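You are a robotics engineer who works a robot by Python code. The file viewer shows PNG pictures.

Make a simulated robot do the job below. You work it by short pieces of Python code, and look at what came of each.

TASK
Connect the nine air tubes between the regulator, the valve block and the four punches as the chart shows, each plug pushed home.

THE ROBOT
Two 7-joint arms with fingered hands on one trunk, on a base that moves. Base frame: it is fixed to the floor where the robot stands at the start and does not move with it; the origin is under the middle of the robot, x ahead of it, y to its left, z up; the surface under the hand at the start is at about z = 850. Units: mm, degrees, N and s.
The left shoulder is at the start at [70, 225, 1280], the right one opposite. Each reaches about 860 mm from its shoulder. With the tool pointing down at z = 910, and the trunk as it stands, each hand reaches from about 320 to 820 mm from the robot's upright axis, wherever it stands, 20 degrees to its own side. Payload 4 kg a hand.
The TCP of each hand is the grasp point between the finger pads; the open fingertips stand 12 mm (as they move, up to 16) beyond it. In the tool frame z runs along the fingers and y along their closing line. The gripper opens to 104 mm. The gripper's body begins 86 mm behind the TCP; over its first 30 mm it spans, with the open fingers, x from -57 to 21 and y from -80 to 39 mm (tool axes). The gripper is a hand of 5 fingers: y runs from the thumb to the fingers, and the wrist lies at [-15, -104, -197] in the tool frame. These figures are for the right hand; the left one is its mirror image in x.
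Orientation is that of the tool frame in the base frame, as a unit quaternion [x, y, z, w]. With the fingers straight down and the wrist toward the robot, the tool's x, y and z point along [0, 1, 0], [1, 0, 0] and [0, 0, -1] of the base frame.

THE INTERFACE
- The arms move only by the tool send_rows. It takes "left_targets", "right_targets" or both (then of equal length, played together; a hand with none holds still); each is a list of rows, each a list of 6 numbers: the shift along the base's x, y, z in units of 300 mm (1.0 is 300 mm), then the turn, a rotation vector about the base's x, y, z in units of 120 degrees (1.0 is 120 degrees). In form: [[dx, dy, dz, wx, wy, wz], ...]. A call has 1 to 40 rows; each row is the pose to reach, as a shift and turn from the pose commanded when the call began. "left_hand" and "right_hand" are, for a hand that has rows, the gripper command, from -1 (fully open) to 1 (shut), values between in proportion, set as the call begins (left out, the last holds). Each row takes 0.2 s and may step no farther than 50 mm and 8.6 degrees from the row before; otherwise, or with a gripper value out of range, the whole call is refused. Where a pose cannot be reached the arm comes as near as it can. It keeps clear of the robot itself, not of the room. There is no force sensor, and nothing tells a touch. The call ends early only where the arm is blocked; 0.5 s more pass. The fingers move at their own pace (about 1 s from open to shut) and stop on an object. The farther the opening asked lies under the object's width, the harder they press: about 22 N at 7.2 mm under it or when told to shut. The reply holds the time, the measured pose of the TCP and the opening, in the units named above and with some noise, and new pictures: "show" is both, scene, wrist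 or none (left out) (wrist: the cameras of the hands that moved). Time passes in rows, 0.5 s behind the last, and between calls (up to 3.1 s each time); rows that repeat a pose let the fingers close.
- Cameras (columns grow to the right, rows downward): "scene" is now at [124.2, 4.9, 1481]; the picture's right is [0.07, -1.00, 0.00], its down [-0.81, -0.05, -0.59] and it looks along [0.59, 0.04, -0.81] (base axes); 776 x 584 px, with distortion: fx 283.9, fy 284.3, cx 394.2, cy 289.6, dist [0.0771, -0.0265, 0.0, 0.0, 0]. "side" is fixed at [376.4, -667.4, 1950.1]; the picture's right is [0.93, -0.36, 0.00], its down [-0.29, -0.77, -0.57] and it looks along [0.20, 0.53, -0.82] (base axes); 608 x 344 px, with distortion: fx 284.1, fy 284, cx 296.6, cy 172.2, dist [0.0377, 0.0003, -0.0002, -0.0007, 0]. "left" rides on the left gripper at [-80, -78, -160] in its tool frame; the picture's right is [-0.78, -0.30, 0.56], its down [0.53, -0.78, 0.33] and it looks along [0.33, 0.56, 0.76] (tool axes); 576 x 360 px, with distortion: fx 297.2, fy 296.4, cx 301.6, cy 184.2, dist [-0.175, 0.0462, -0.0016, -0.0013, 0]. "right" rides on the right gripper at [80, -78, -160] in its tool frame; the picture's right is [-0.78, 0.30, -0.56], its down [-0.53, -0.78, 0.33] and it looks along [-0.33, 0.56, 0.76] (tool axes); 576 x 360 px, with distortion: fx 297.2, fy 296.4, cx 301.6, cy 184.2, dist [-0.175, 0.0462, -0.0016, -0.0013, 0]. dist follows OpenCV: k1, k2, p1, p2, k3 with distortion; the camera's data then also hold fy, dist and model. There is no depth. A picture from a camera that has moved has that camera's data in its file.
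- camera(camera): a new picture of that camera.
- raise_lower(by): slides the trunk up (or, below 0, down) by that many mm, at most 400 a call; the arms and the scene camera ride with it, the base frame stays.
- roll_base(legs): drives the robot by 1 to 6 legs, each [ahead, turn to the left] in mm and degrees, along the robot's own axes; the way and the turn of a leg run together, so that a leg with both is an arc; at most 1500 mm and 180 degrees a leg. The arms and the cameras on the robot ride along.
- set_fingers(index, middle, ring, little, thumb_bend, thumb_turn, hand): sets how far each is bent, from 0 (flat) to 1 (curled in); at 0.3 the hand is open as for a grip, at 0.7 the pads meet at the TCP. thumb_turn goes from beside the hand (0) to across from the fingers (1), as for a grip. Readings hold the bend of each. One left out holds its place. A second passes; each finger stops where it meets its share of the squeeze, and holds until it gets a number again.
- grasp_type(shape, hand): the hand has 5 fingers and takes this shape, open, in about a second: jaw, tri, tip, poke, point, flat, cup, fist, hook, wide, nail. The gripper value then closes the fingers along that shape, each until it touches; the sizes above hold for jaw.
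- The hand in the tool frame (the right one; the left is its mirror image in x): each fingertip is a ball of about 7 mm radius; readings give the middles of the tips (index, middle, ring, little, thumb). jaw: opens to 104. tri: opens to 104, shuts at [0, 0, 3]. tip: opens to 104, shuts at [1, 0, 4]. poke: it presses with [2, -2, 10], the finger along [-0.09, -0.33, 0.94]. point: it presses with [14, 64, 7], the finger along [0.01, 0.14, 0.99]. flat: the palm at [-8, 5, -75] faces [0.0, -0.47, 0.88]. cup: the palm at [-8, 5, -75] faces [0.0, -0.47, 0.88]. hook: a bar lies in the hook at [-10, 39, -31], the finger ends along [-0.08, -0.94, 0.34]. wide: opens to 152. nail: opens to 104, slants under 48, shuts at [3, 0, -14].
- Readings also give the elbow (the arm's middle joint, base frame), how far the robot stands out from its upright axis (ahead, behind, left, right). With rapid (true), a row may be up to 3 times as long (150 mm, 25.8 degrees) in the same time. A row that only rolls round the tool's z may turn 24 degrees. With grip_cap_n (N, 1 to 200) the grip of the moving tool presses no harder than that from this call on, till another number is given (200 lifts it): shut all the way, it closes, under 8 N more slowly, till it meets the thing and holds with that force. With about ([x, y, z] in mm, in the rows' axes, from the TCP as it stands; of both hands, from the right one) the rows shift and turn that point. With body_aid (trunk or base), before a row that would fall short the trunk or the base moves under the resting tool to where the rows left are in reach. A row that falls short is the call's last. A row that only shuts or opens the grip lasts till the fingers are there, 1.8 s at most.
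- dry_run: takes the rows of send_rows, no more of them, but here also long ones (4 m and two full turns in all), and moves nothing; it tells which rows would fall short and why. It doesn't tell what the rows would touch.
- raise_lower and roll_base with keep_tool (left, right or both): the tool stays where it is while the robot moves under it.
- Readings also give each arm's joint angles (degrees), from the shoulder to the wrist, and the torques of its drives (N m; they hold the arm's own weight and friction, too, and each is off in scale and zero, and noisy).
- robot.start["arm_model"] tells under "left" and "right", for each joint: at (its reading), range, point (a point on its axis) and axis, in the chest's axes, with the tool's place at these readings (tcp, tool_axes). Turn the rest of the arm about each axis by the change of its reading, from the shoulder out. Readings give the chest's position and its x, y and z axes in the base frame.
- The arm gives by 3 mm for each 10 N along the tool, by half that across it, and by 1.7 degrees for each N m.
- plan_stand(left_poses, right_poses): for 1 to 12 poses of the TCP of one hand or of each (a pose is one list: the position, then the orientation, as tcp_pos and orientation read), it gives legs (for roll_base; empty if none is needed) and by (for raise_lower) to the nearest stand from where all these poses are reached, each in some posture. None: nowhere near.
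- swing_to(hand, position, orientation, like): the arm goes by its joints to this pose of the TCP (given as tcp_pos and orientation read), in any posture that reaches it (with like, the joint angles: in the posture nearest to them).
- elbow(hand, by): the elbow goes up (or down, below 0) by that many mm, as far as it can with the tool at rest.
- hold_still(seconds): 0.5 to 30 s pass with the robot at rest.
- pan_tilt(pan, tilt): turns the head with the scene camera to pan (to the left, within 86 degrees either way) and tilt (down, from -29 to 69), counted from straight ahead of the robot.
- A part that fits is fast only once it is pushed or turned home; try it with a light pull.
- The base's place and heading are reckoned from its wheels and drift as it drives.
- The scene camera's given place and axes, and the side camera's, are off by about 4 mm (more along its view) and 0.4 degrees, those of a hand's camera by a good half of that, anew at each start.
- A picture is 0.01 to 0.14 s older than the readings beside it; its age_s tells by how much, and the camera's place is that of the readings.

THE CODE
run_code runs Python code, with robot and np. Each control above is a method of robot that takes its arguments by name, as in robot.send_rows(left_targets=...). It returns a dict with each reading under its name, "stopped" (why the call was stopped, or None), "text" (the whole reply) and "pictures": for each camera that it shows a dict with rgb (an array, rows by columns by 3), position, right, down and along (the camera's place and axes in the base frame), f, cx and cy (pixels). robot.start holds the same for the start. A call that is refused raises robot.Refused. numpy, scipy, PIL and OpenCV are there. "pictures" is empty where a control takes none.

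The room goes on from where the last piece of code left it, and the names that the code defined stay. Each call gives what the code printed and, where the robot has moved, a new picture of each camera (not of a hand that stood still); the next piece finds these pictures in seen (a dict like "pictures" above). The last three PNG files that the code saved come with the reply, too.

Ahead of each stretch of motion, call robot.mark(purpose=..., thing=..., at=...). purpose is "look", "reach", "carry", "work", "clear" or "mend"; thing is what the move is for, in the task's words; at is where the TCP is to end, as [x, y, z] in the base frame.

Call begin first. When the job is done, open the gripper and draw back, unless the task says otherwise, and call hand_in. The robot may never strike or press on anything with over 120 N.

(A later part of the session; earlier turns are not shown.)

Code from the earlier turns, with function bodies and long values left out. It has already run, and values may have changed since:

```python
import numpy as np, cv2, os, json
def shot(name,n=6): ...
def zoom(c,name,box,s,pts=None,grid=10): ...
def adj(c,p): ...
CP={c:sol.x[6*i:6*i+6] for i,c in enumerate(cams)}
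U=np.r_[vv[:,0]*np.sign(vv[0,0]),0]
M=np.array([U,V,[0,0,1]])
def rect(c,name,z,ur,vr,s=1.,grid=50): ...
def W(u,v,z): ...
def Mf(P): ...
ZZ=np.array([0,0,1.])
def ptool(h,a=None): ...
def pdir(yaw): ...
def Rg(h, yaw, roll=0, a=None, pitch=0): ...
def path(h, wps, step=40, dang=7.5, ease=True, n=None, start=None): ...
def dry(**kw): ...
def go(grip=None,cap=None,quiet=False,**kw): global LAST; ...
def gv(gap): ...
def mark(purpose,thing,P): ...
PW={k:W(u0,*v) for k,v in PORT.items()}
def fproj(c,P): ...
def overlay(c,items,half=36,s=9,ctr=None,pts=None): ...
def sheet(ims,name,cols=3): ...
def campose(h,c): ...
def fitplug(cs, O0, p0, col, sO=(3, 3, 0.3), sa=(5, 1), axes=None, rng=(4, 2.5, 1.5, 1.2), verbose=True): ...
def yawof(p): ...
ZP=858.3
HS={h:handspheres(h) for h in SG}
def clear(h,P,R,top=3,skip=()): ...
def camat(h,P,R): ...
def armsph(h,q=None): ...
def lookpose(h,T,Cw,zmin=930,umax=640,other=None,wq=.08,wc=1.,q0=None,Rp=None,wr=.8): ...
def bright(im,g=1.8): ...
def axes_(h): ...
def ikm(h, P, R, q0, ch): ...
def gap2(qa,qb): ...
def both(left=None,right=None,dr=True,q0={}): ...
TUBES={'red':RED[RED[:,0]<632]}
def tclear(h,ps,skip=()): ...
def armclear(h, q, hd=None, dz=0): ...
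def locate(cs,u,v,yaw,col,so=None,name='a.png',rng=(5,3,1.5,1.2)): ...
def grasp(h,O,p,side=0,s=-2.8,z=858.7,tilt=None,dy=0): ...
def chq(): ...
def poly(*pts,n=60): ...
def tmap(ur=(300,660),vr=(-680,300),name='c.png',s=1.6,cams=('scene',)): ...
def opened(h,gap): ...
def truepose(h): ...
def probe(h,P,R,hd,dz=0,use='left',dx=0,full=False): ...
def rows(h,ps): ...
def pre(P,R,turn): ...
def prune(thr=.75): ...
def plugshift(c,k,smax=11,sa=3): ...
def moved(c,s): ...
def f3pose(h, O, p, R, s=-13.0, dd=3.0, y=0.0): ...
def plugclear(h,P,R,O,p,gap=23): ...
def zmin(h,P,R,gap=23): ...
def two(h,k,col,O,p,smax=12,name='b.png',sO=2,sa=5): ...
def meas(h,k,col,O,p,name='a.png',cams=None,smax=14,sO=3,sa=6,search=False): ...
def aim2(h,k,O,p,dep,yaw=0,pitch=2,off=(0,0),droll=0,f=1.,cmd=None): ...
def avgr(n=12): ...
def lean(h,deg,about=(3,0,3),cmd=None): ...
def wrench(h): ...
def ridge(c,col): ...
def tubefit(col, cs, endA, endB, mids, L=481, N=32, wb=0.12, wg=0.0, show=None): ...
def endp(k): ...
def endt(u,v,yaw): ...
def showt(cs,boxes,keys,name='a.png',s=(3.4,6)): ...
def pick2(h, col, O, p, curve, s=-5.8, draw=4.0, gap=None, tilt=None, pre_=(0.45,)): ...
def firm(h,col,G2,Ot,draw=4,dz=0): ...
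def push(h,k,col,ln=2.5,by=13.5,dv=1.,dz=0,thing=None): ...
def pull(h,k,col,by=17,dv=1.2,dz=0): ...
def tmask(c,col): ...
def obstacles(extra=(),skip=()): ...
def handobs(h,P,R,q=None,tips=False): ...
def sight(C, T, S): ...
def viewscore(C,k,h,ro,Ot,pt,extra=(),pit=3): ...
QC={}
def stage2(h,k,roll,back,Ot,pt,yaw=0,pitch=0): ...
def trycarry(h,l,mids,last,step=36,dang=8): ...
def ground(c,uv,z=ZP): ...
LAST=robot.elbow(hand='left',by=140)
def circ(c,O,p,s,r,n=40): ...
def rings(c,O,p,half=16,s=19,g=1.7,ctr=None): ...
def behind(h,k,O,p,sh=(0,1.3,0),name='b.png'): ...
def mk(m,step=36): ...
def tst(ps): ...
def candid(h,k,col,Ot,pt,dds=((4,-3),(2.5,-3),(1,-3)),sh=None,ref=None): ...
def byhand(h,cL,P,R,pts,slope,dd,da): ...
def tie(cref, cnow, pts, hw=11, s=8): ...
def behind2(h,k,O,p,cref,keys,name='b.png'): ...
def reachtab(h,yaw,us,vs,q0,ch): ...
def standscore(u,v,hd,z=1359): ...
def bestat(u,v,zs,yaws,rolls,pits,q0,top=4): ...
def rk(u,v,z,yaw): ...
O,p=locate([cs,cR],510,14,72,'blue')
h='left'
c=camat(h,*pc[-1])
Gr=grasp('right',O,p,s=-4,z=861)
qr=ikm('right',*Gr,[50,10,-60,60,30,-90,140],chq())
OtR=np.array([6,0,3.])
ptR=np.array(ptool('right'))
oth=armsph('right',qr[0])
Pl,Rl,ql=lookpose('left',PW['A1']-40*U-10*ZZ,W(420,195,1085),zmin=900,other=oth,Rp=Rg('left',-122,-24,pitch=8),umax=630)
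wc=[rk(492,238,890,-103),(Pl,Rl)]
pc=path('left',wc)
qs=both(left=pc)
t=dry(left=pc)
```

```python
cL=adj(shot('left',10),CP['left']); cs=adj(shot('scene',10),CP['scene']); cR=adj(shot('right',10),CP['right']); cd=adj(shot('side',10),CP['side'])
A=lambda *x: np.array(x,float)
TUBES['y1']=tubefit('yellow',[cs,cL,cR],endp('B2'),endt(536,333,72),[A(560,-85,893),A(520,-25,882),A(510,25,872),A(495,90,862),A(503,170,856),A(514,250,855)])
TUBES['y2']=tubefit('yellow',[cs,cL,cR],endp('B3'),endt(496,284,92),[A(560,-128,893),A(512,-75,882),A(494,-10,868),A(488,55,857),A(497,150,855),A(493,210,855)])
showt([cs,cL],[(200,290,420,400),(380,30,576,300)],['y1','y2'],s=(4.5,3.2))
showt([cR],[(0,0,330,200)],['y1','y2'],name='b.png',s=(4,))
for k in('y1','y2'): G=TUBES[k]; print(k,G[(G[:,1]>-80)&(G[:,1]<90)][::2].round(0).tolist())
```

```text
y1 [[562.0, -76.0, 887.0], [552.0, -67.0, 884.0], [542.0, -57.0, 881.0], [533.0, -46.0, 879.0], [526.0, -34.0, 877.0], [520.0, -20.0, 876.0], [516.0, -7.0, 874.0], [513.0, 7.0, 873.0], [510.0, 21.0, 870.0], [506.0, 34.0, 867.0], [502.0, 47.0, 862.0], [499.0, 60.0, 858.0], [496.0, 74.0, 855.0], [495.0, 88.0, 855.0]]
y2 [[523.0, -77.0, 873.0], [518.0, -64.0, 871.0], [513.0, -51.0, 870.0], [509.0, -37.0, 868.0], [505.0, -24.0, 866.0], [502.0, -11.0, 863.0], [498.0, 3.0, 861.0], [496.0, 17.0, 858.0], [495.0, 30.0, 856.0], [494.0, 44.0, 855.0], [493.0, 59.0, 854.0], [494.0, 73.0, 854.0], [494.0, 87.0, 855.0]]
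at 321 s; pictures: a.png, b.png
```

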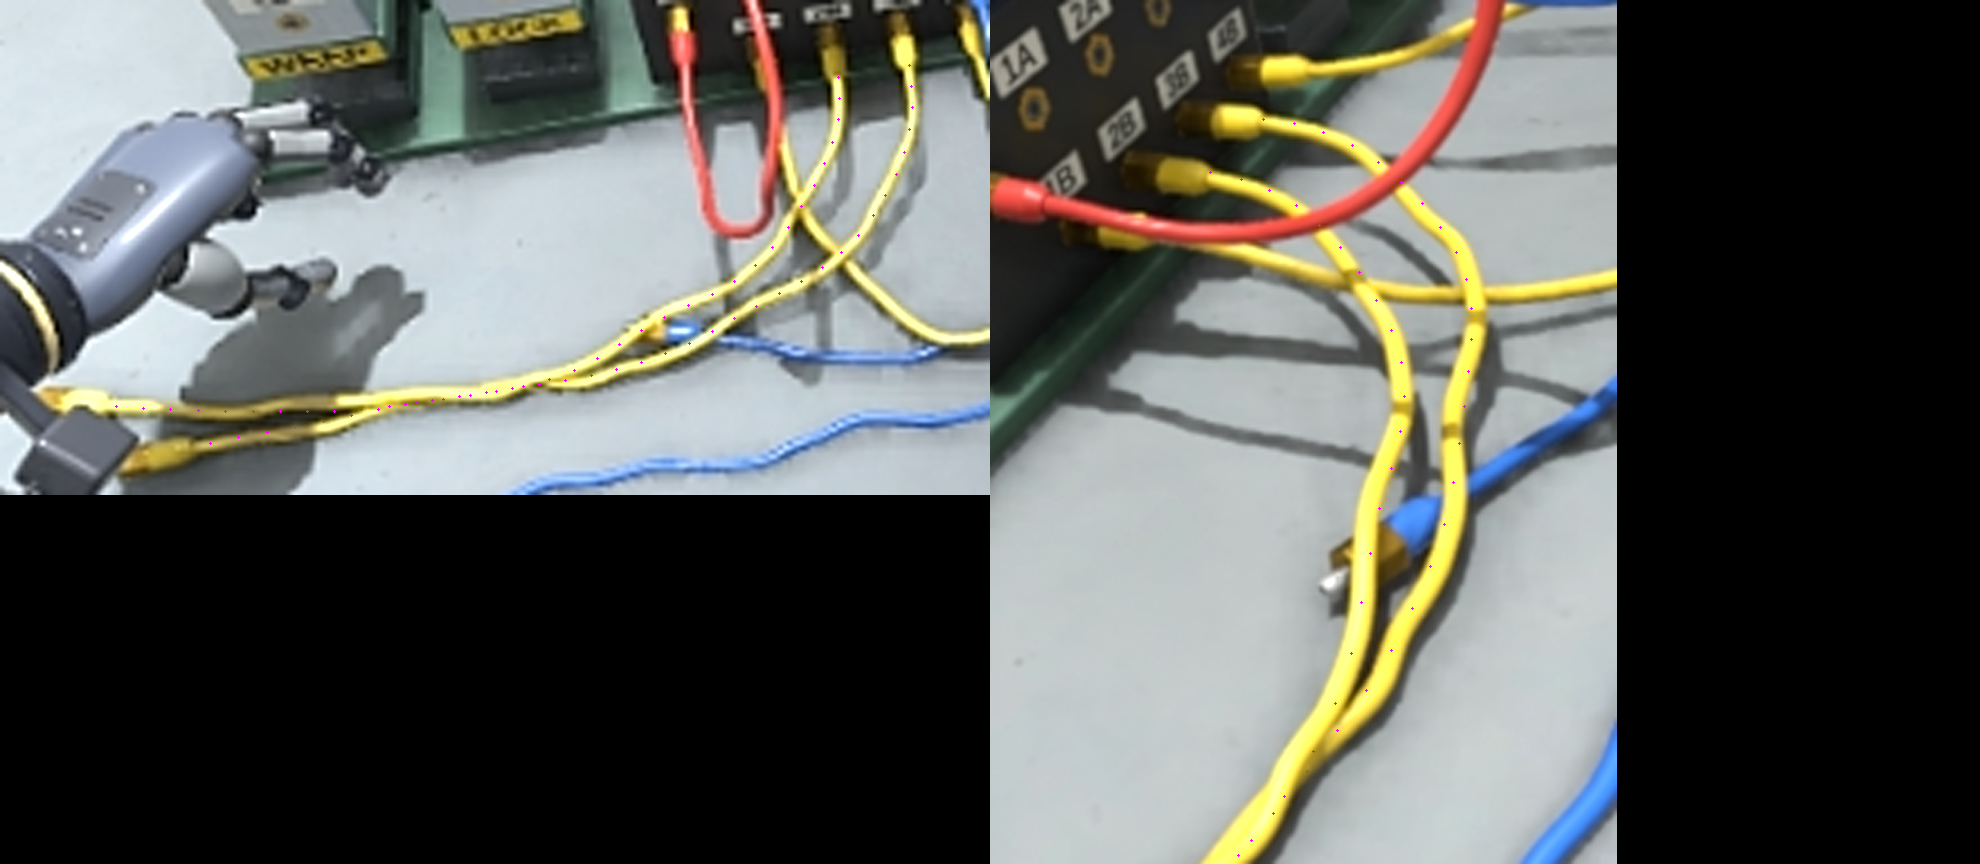

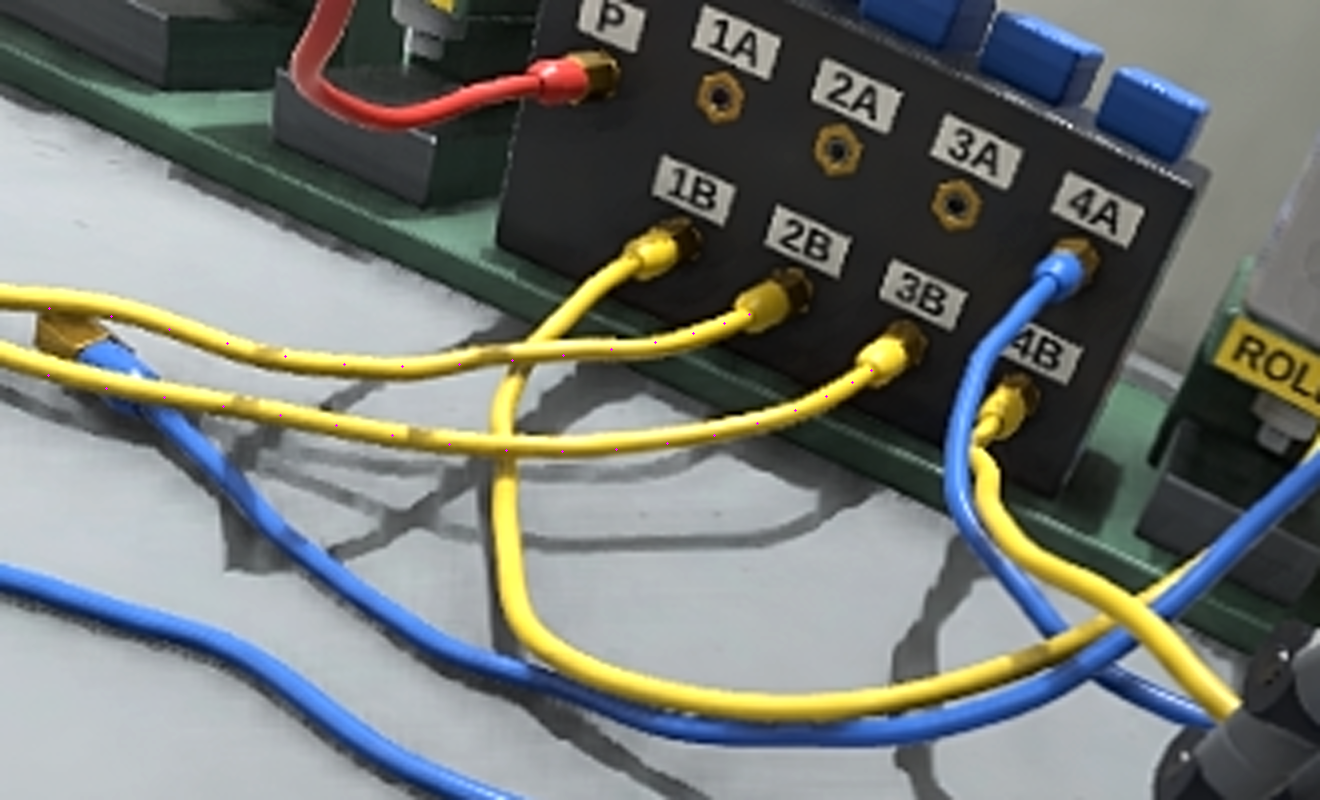

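```python
Ob,pb_=O.copy(),p.copy()
TUBES['bb']=tubefit('blue',[cs,cL,cR],endp('RD'),endt(509.4,14.7,74),[A(570,-283,1020),A(515,-265,950),A(480,-215,885),A(468,-140,857),A(480,-65,855)])
TUBES['y3']=tubefit('yellow',[cs,cL,cR],endp('B1'),endp('RU'),[TUBES['y3'][i] for i in(10,20,30,40,50,60)])
TUBES['bc']=poly(A(437,231,855),A(432,160,855),A(438,85,855),A(435,30,855),A(428,-25,855),A(438,-80,855),A(430,-130,855),A(434,-257,855),n=80)
showt([cR,cs],[(0,0,400,230),(330,240,520,400)],['bb','y3'],s=(2.8,4))
G=TUBES['bb']; print(G[::3].round(0).tolist()); print(TUBES['y3'][::5].round(0).tolist())
h='right'; keepR=HS[h]; HS[h]=opened(h,18)
for i in range(len(G)-3,len(G)-22,-3):
    d=G[i+1]-G[i-1]; y=np.degrees(np.arctan2(d[1],d[0]))
    for dy in(0,20):
        P,R=grasp(h,W(*G[i]),pdir(y+dy),s=0,z=861.5); print(G[i].round(),round(y+dy),{k:v[0] for k,v in tclear(h,[(P,R)],skip=('bb',)).items()})
for u,v,y in((509,15,74),(470,-25,80),(470,-25,95),(465,0,85)):
    P,R=grasp(h,W(u,v,ZP),pdir(y),s=-4,z=861.2); print(u,v,y,{k:v[0] for k,v in tclear(h,[(P,R)],skip=('bb',)).items()})
HS[h]=keepR
```

```text
[[631.0, -287.0, 1050.0], [611.0, -288.0, 1046.0], [591.0, -289.0, 1038.0], [573.0, -290.0, 1027.0], [556.0, -290.0, 1014.0], [540.0, -288.0, 1000.0], [526.0, -285.0, 985.0], [512.0, -278.0, 970.0], [500.0, -270.0, 954.0], [489.0, -262.0, 939.0], [478.0, -252.0, 923.0], [470.0, -240.0, 907.0], [465.0, -225.0, 894.0], [463.0, -207.0, 883.0], [462.0, -188.0, 875.0], [462.0, -167.0, 868.0], [463.0, -147.0, 864.0], [465.0, -126.0, 860.0], [468.0, -105.0, 857.0], [473.0, -84.0, 856.0], [479.0, -64.0, 856.0], [487.0, -44.0, 856.0], [496.0, -25.0, 857.0], [504.0, -5.0, 858.0]]
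[[632.0, -63.0, 899.0], [597.0, -65.0, 892.0], [564.0, -72.0, 882.0], [533.0, -86.0, 871.0], [505.0, -105.0, 863.0], [480.0, -130.0, 861.0], [468.0, -162.0, 869.0], [467.0, -194.0, 883.0], [473.0, -224.0, 901.0], [487.0, -248.0, 923.0], [508.0, -265.0, 946.0], [536.0, -276.0, 964.0], [569.0, -282.0, 976.0], [603.0, -286.0, 983.0]]
[498. -19. 858.] 67 {'red': -8, 'y3': 34, 'y4': 132, 'ba': 125, 'y2': 1, 'y1': -3, 'bc': 37}
[498. -19. 858.] 87 {'red': -7, 'y3': 32, 'y4': 127, 'ba': 120, 'y2': 5, 'y1': -3, 'bc': 36}
[490. -38. 857.] 66 {'red': 8, 'y3': 27, 'y4': 117, 'ba': 112, 'y2': -1, 'y1': 6, 'bc': 31}
[490. -38. 857.] 86 {'red': 2, 'y3': 24, 'y4': 111, 'ba': 105, 'y2': -4, 'y1': 2, 'bc': 28}
[482. -58. 856.] 70 {'red': 22, 'y3': 16, 'y4': 101, 'ba': 98, 'y2': 1, 'y1': 22, 'bc': 21}
[482. -58. 856.] 90 {'red': 18, 'y3': 19, 'y4': 96, 'ba': 90, 'y2': 0, 'y1': 17, 'bc': 19}
[475. -78. 856.] 73 {'red': 37, 'y3': 7, 'y4': 85, 'ba': 84, 'y2': 13, 'y1': 37, 'bc': 12}
[475. -78. 856.] 93 {'red': 32, 'y3': 9, 'y4': 80, 'ba': 75, 'y2': 11, 'y1': 30, 'bc': 11}
[470. -98. 857.] 78 {'red': 54, 'y3': 3, 'y4': 68, 'ba': 70, 'y2': 25, 'y1': 51, 'bc': 8}
[470. -98. 857.] 98 {'red': 48, 'y3': 3, 'y4': 64, 'ba': 61, 'y2': 23, 'y1': 45, 'bc': 8}
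[ 466. -119.  859.] 82 {'red': 71, 'y3': -2, 'y4': 52, 'ba': 58, 'y2': 37, 'y1': 66, 'bc': 8}
[ 466. -119.  859.] 102 {'red': 64, 'y3': -3, 'y4': 48, 'ba': 48, 'y2': 33, 'y1': 59, 'bc': 10}
[ 464. -140.  863.] 85 {'red': 88, 'y3': -2, 'y4': 37, 'ba': 47, 'y2': 48, 'y1': 81, 'bc': 8}
[ 464. -140.  863.] 105 {'red': 82, 'y3': -3, 'y4': 33, 'ba': 37, 'y2': 44, 'y1': 75, 'bc': 8}
509 15 74 {'red': -7, 'y3': 50, 'y4': 155, 'ba': 147, 'y2': -4, 'y1': 6, 'bc': 40}
470 -25 80 {'red': 13, 'y3': 41, 'y4': 128, 'ba': 123, 'y2': 6, 'y1': 18, 'bc': 15}
470 -25 95 {'red': 13, 'y3': 40, 'y4': 126, 'ba': 119, 'y2': 5, 'y1': 16, 'bc': 16}
465 0 85 {'red': 17, 'y3': 60, 'y4': 151, 'ba': 146, 'y2': 8, 'y1': 16, 'bc': 8}
at 321 s; pictures: none, as the robot has not moved
```

```python
h='right'; ax=axes_(h); Xt=W(474.5,-80,855.5); pt_=pdir(76)
def tg(X,yaw,z,side=0): return grasp(h,X,pdir(yaw),side=side,s=0,z=z)
Hv=tg(Xt,76,884)
wps=[(W(425,-190,920),Rg(h,86,-15,pitch=4)),(W(462,-105,905),Rg(h,78,-4)),Hv]
pr=path(h,wps); HS[h]=opened(h,20); print(tclear(h,pr)); HS[h]=keepR
qs=both(right=pr)
if dry(right=pr).startswith('every'):
    mark('reach','blue tube of ROLLER DOWN',Hv[0]); go(right=pr,grip=gv(19))
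    c=shot(h,6); cc=adj(c,CP[h]); P,R=campose(h,c)
    im=np.ascontiguousarray(bright(zoom(cc,None,(150,120,400,330),5,grid=0),1.3))
    for k in('bb','y3','y2','bc'):
        for q in fproj(cc,TUBES[k]@M): cv2.circle(im,(int((q[0]-150+.5)*5),int((q[1]-120+.5)*5)),2,(255,0,255),-1)
    sheet([im],'a.png')
```

```text
{'red': (27, 6), 'y3': (19, 6), 'bb': (22, 6), 'y4': (34, 0), 'ba': (61, 0), 'y2': (23, 6), 'y1': (41, 6), 'bc': (23, 6)}
right 7 margin 19 end q [  51   16 -105  105    7  -82  107] clear (116.4, 'plugB1', 20)
arms apart 151 at 6
['every row is in reach']
right: uvz [476.27 -77.35 883.5 ] err [ 2.01  3.33 -0.5 ] rot [-0.42 -0.05 -0.12] gap 18.2 q [50, 15, -104, 104, 7, -82, 106] chest z 1359.6
at 323 s; pictures: scene, right, side, a.png
```

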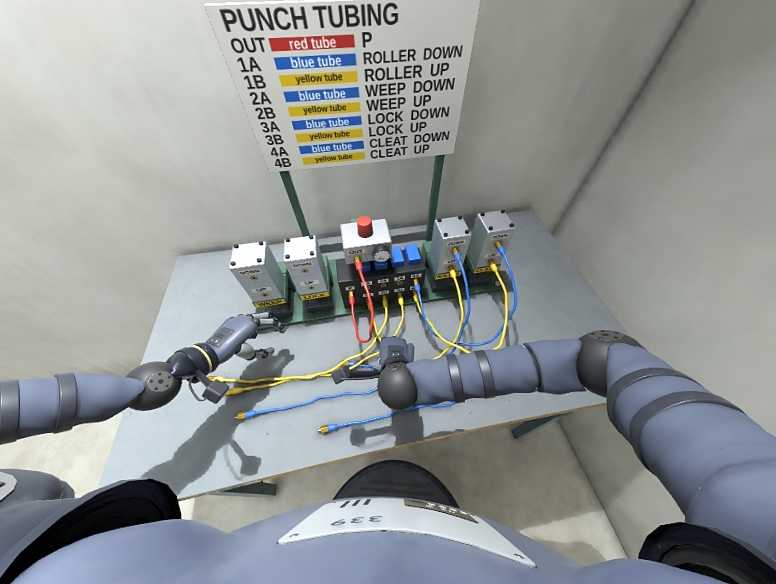

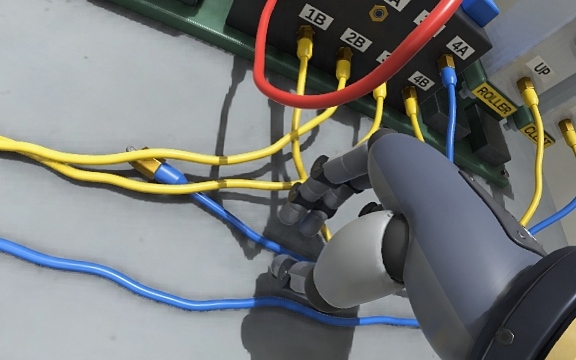

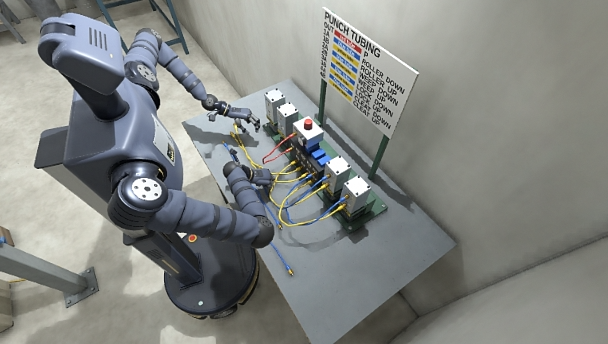

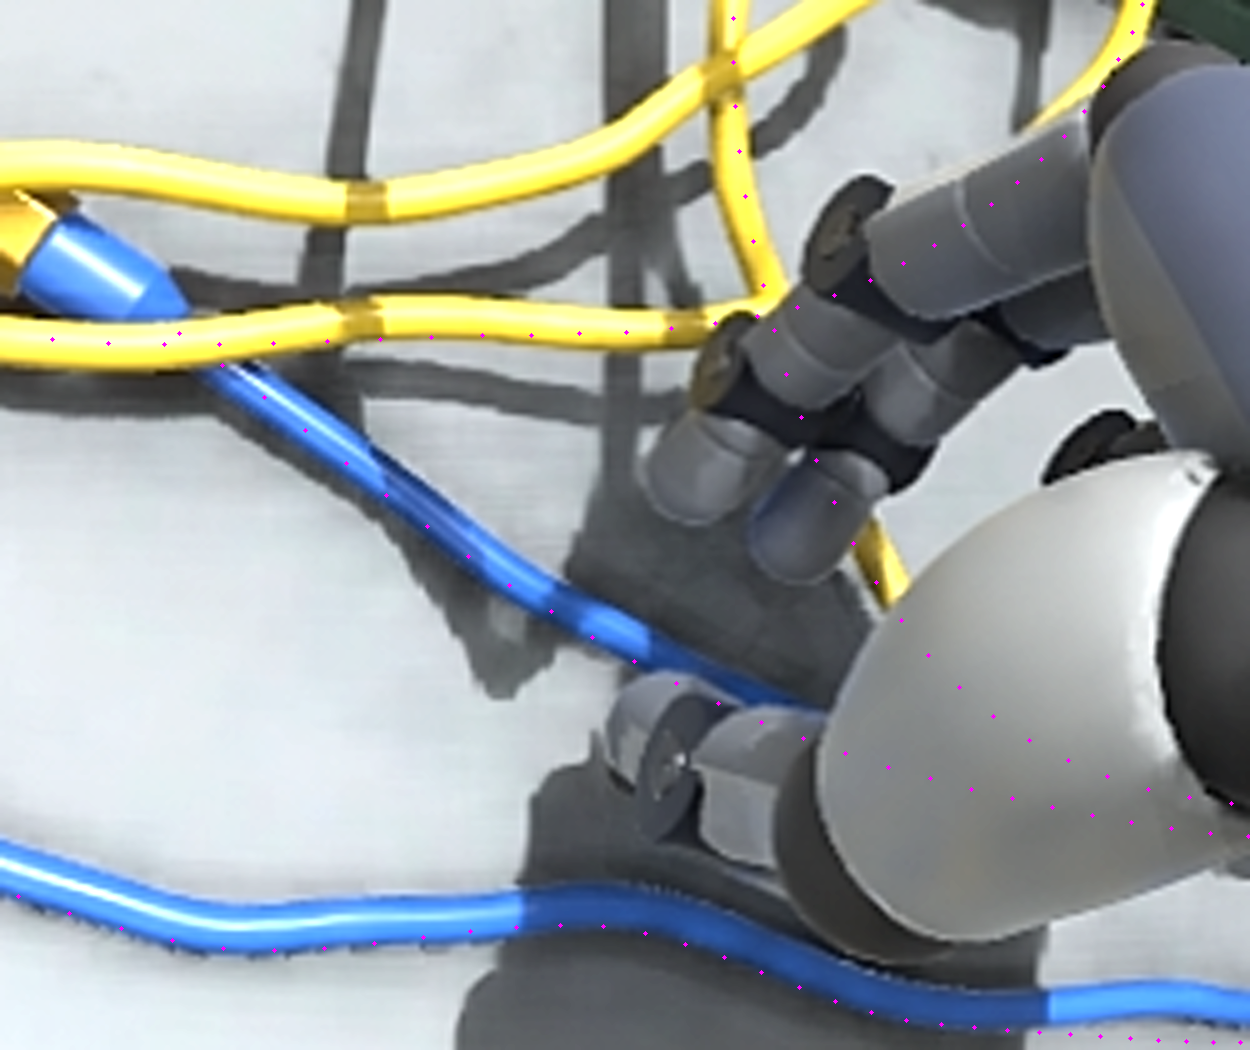

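```python
Xt=W(476,-80,855.5); G=tg(Xt,76,861.0)
go(right=[tg(Xt,76,870),G],quiet=True); go(right=[G],grip=gv(1)); print(LAST['right_fingertips'],LAST['right_bend']); c0=shot(h,3)
wps=[tg(W(467,-105,0),77,861.8),tg(W(460,-127,0),81,862.2),tg(W(457,-138,0),88,862.5)]
pr=path(h,wps,step=18)
mark('carry','blue tube of ROLLER DOWN: plug out from under the yellow tubes',pr[-1][0]); go(right=pr); print(LAST['right_fingertips'])
sheet([bright(zoom(c0,None,(150,120,400,330),4,grid=0),1.3)],'a.png')
```

```text
right: uvz [476.38 -78.71 862.2 ] err [0.62 1.97 1.2 ] rot [-0.2  -0.19 -0.12] gap 4.5 q [48, 15, -105, 101, 4, -79, 107] chest z 1359.4
[[9.2, 8.8, 3.9], [-9.2, 9.3, 2.7], [-24.7, -7.1, -55.4], [-35.7, -7.9, -62.1], [-0.5, -10.3, 3.2]] [0.68, 0.69, 0.95, 0.96, 0.68, 1.0]
right: uvz [ 455.37 -137.11  864.1 ] err [-1.54  1.6   1.6 ] rot [ 0.16 -0.17  0.16] gap 0.0 q [53, 28, -110, 110, 2, -66, 101] chest z 1359.5
[[8.6, -2.7, 1.8], [-8.3, 2.9, 4.8], [-24.4, -6.1, -62.2], [-35.7, -8.3, -67.3], [0.2, -0.4, 3.1]]
at 326 s; pictures: scene, right, side, a.png
```

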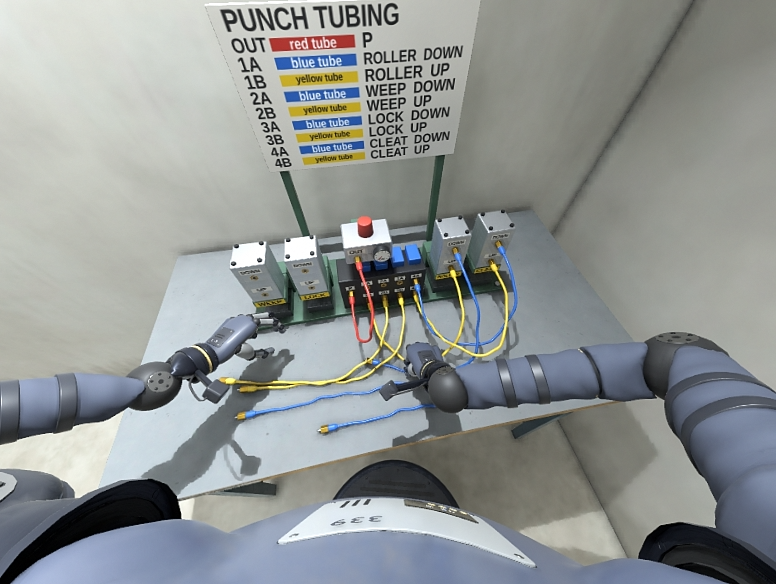

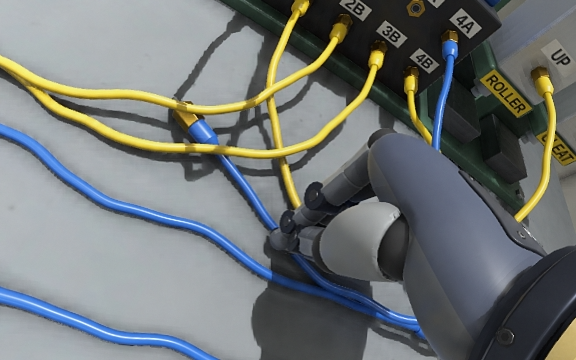

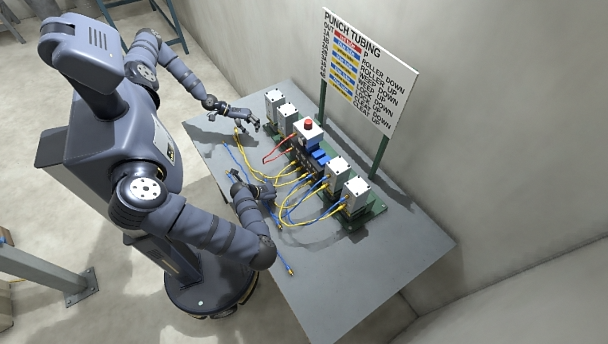

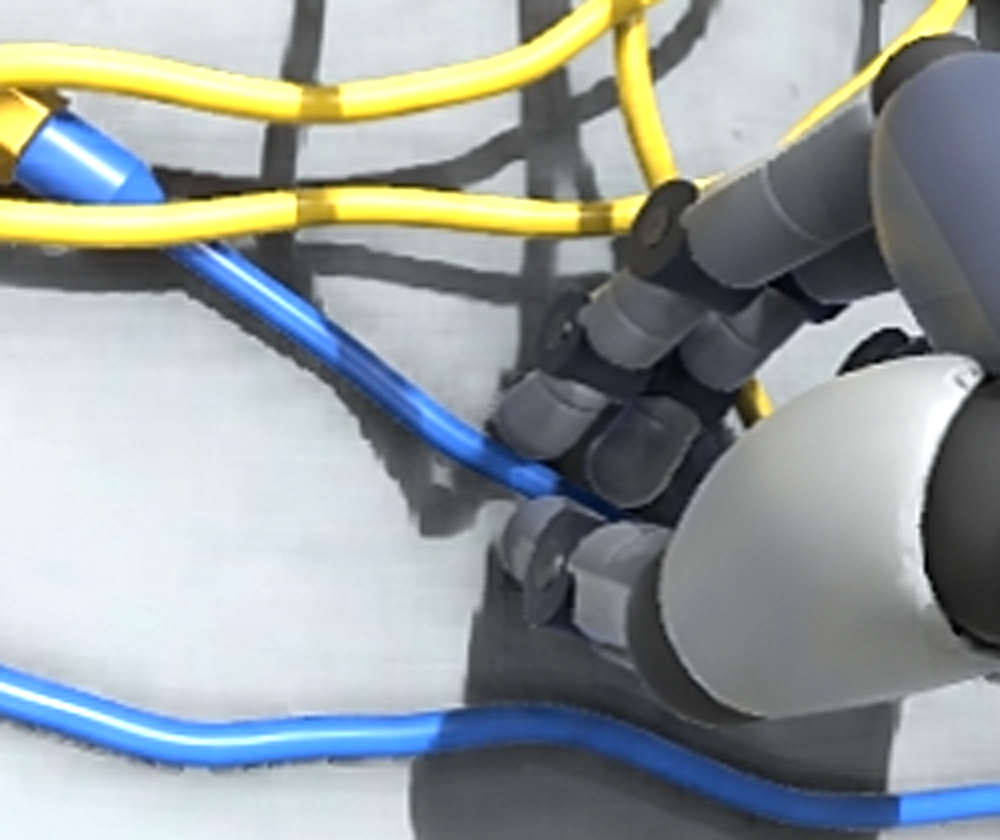

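```python
cL=adj(shot('left',10),CP['left']); cs=adj(shot('scene',10),CP['scene']); cR=adj(shot('right',10),CP['right'])
sheet([bright(zoom(cR,None,(120,40,420,340),3.3,grid=0),1.3),bright(zoom(cL,None,(400,40,576,340),3.3,grid=0),1.2)],'b.png',2)
sheet([bright(rect(cs,None,ZP,(400,640),(-200,370),3,25),1.0)],'c.png')
print([Mf(x).round() for x in ground(cR,[(193,122),(183,110),(218,152)])])
```

```text
[array([504., -43., 858.]), array([509., -32., 858.]), array([493., -67., 858.])]
at 326 s; pictures: b.png, c.png
```

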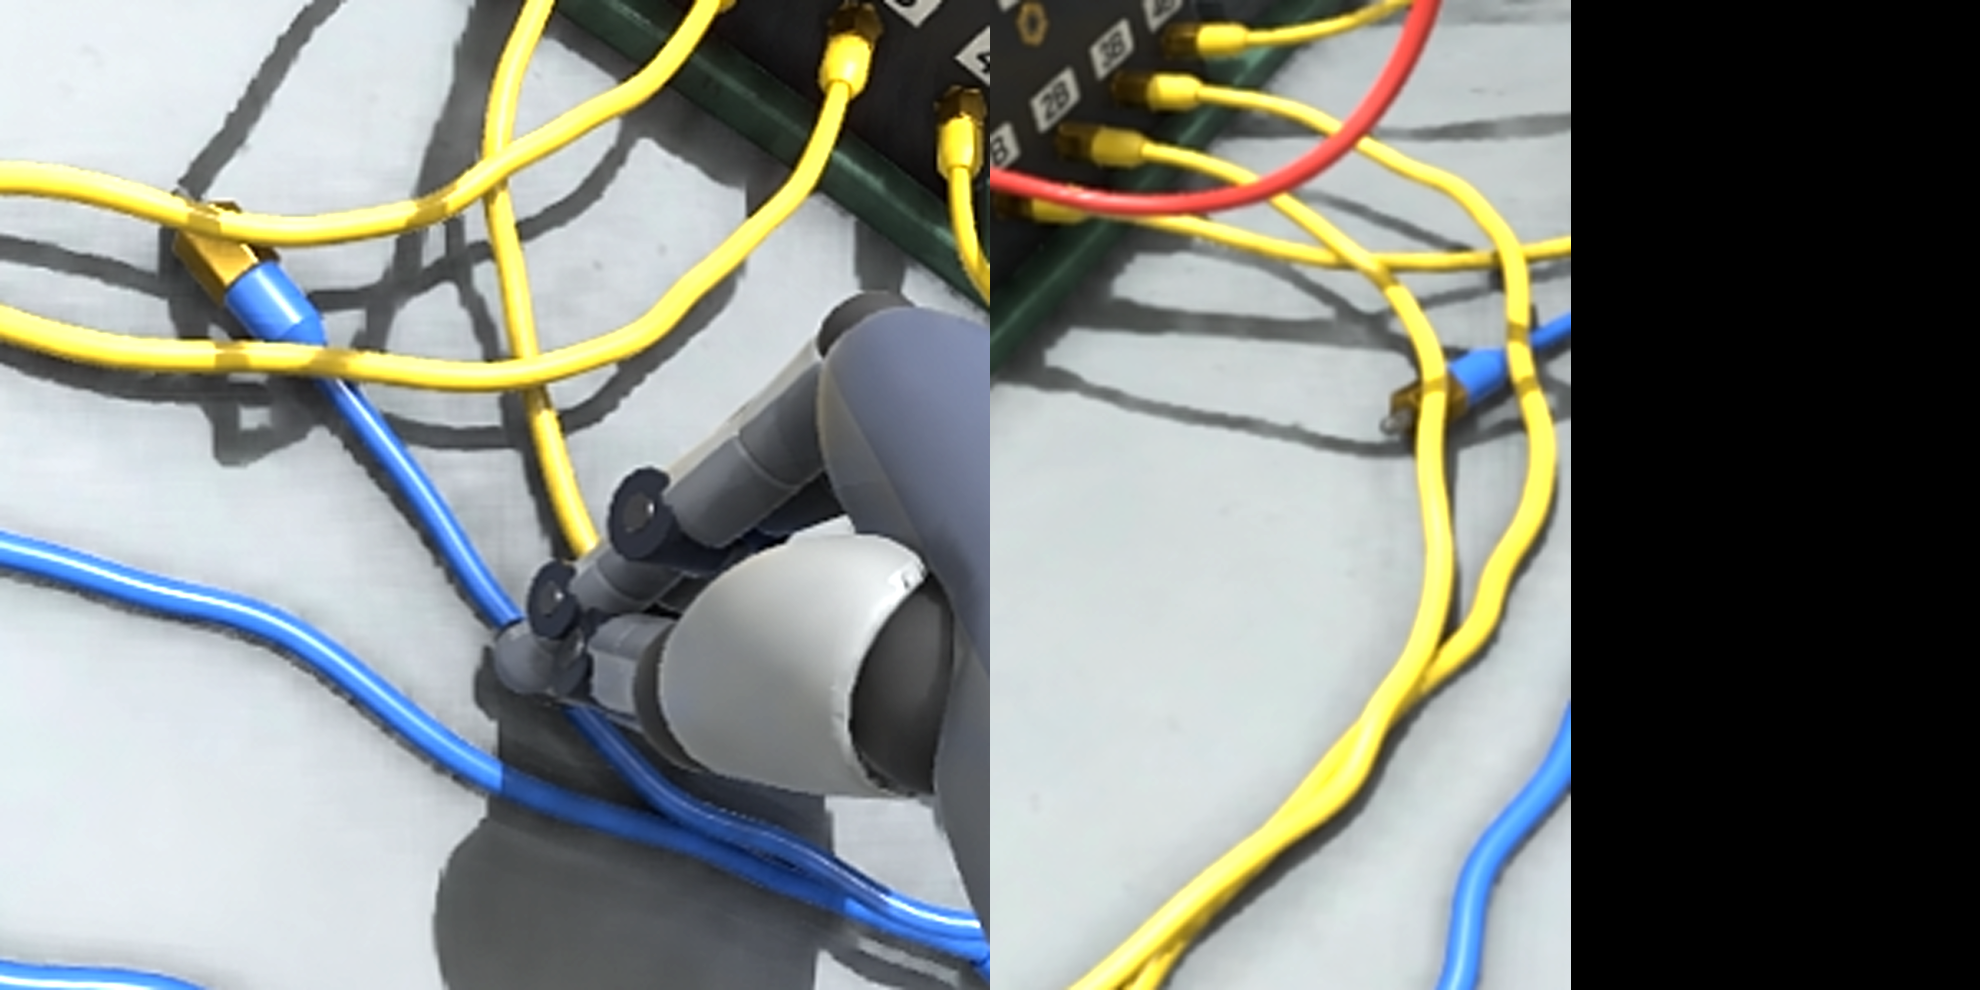

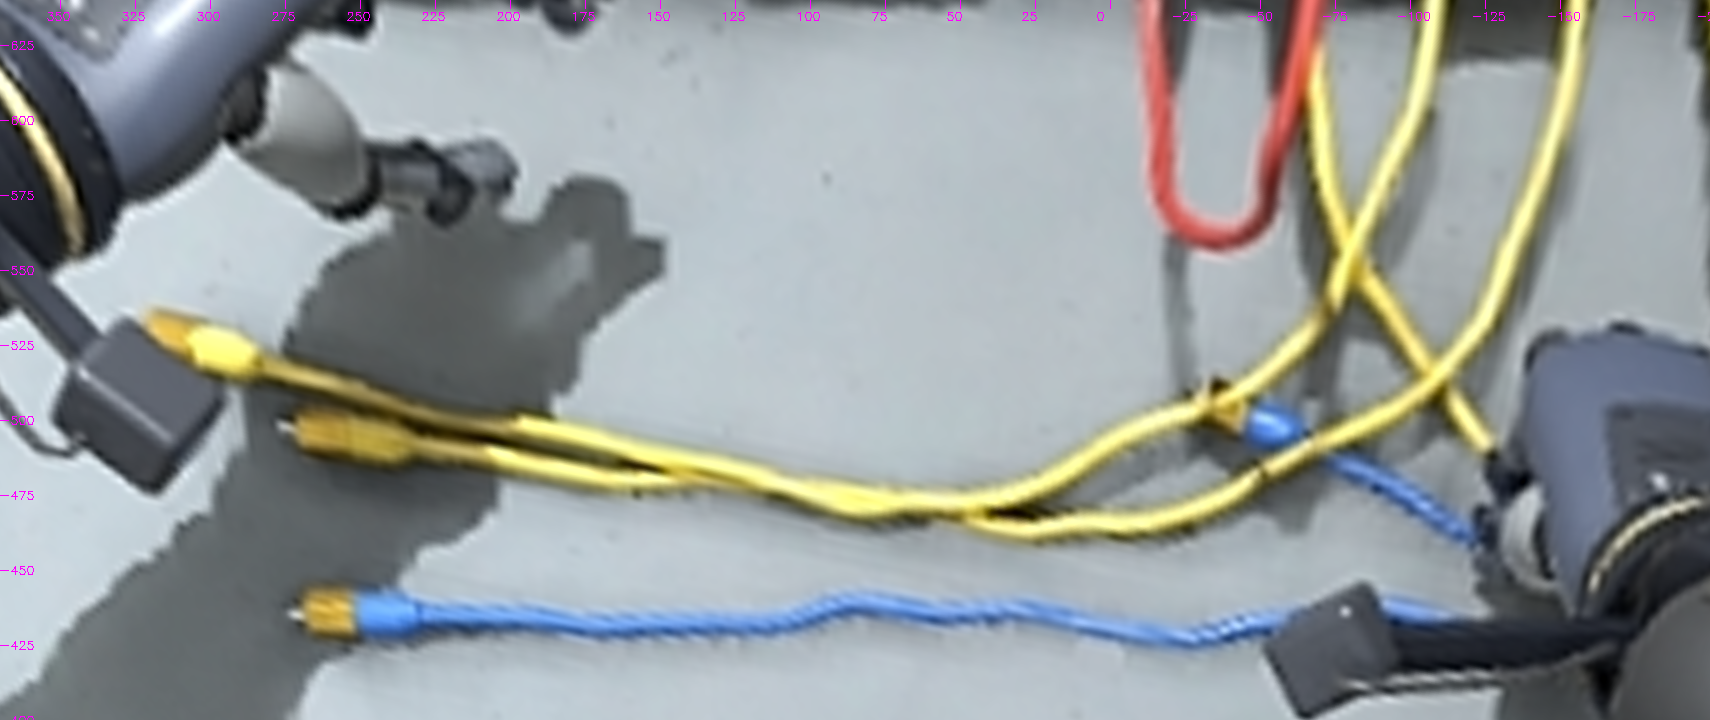

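```python
z2=lambda x,y:(120+x/3.3-.35,40+y/3.3-.35)
pts=[Mf(x) for x in ground(cR,[z2(345,405),z2(420,500),z2(460,560),z2(500,615),z2(585,725),z2(650,790),z2(740,835)],854.7)]; print(np.round(pts,1))
Pt,Rt,n=truepose('right'); print(Mf(Pt),[Mf(Pt+Rt@np.array(LAST['right_fingertips'][i])).round(1) for i in(0,1,4)])
Oy,py=locate([cs],495,255,84,'yellow')
Ob,pb_=fitplug([cR,cL],W(502,-46,ZP),pdir(62),'blue',sO=(3,3,.3))
def lg(X,yaw,z): return grasp('left',X,pdir(yaw),s=0,z=z)
Xy=Oy+1*py; yl=yawof(py)-180
wl=[(W(520,225,925),Rg('left',-106,-10,pitch=3)),lg(Xy,yl,890)]
pl=path('left',wl); qs=both(left=pl)
```

```text
[[ 490.1  -74.   854.7]
 [ 478.6  -96.   854.7]
 [ 470.6 -108.3  854.7]
 [ 463.6 -120.   854.7]
 [ 450.  -144.4  854.7]
 [ 443.  -162.2  854.7]
 [ 441.7 -185.6  854.7]]
[ 458.18 -134.66  865.08] [array([ 455.8, -125.8,  864.1]), array([ 460.9, -142.5,  859.5]), array([ 457.8, -134.1,  862. ])]
plug [492.78 250.47 858.27] yaw 79.2 pitch 0.2 x [-4.73  1.73 -0.03 -4.77  0.24  0.16] sd [0.51 0.36 0.3  1.59 1.  ] n [21] cost 9.4
plug [502.96 -45.12 858.26] yaw 65.1 pitch 0.3 x [ 1.23 -0.44 -0.04  3.06  0.32  0.17 -0.32] sd [0.22 0.19 0.3  0.77 0.89] n [29, 3] cost 22.5
left 6 margin 22 end q [ 31  86 -94 120 -20 -34 114] clear (76.3, 'W', 26)
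arms apart 231 at 0
['every row is in reach']
at 326 s; pictures: scene, side, a.png
```

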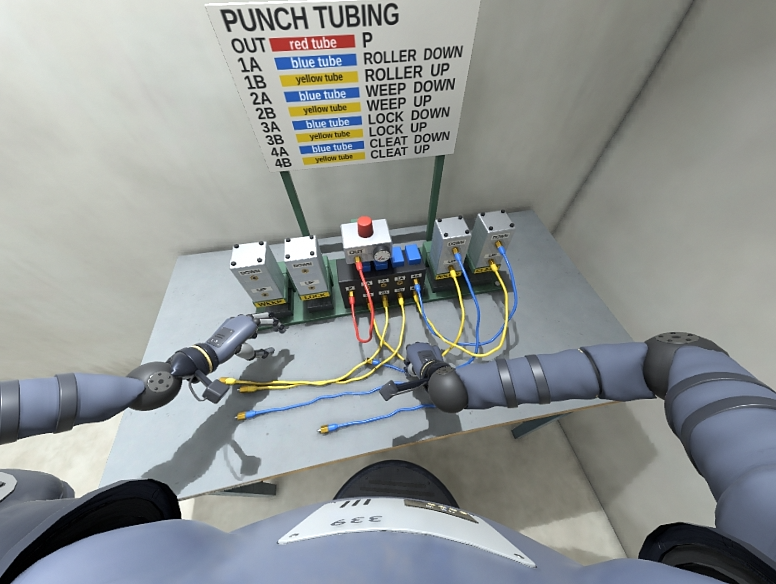

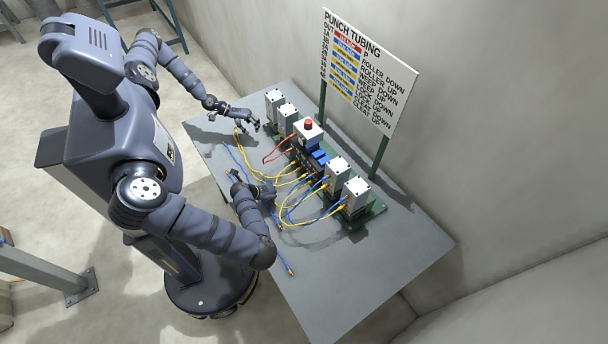

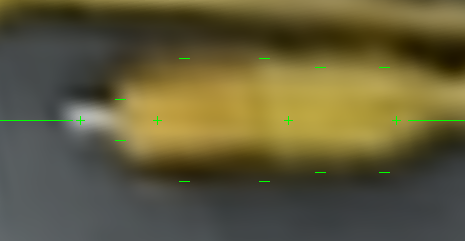

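```python
Oy=W(493,252,ZP); py=pdir(82); Xy=Oy+1*py; yl=yawof(py)-180
wl=[(W(520,225,925),Rg('left',-106,-10,pitch=3)),lg(Xy,yl,890)]
pl=path('left',wl); mark('mend','yellow tube of 3B, hooked on the blue plug',pl[-1][0]); go(left=pl,grip=gv(8)); print(LAST['left_fingertips'])
c=shot('left',6); cc=adj(c,CP['left']); Oy,py=fitplug([cc],Oy,py,'yellow',sO=(3,3,.3))
sheet([bright(overlay(cc,[(Oy,py)],half=60,s=6),1.5)],'a.png')
```

```text
left: uvz [491.76 253.8  890.8 ] err [-1.41  0.09  0.8 ] rot [ 0.39  0.12 -0.08] gap 7.4 q [30, 86, -93, 121, -19, -36, 114] chest z 1359.5
[[-7.8, 10.3, 3.9], [9.2, 11.3, 3.1], [25.5, -7.0, -54.5], [37.0, -7.9, -61.7], [-0.1, -10.7, 2.7]]
plug [494.97 250.76 858.33] yaw 82.1 pitch -0.0 x [-0.96 -2.12  0.03  0.15 -0.01  0.71] sd [0.38 0.2  0.3  1.34 0.99] n [16] cost 18.6
at 328 s; pictures: scene, left, side, a.png
```

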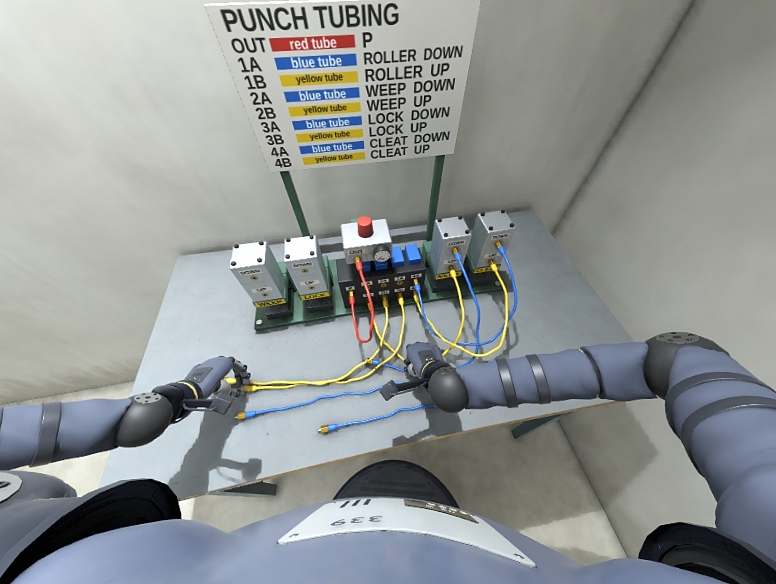

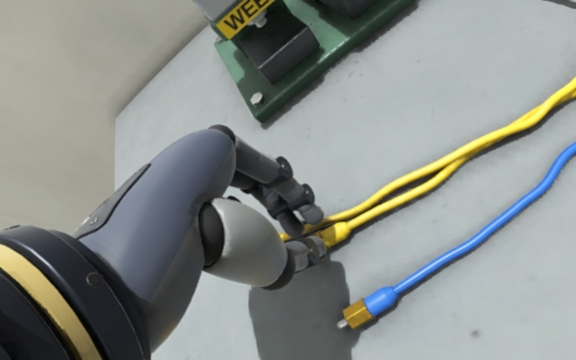

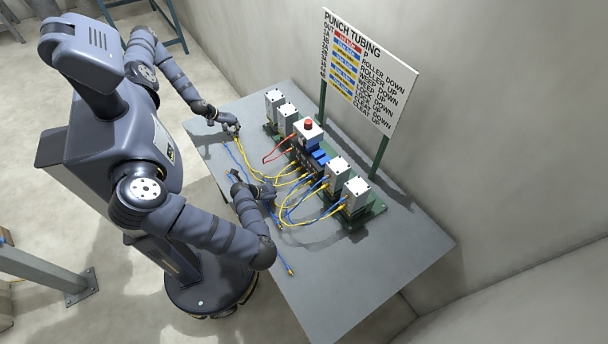

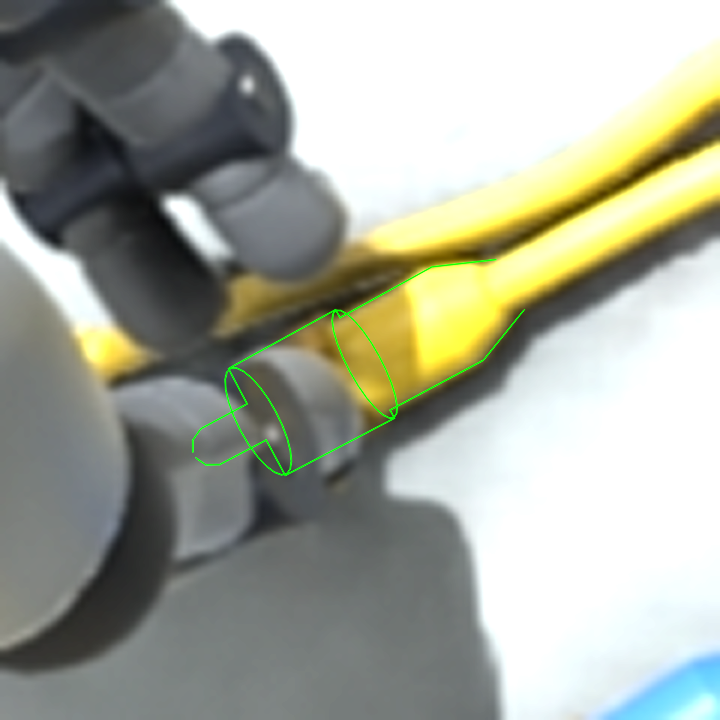

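```python
Xy=Oy*[1,1,1]+1*py+W(-.3,0,0); yl=yawof(py)-180
pl=[lg(Xy,yl,877),lg(Xy,yl,869.2),lg(Xy,yl,868.6)]
pl+=path('left',[lg(Xy+W(-2,28,0),yl+4,868.6),lg(Xy+W(-10,60,0),yl+9,868.6)],step=18,start=pl[-1])
mark('mend','yellow tube of 3B, hooked on the blue plug',pl[-1][0]); go(left=pl); print(LAST['left_fingertips'])
cR=adj(shot('right',6),CP['right']); cs=adj(shot('scene',8),CP['scene'])
sheet([bright(zoom(cR,None,(0,0,420,340),2.5,grid=0),1.2)],'b.png',2); sheet([bright(rect(cs,None,ZP,(400,640),(-200,400),3,25),1.0)],'c.png')
```

```text
left: uvz [485.07 313.45 869.9 ] err [0.35 0.99 1.3 ] rot [ 0.08  0.01 -0.02] gap 10.0 q [24, 87, -93, 115, -29, -37, 132] chest z 1359.5
[[-8.2, 11.1, 3.8], [9.2, 11.3, 3.1], [25.5, -7.0, -54.5], [35.8, -8.2, -61.3], [0.0, -12.6, 3.4]]
at 330 s; pictures: scene, left, side, b.png, c.png
```

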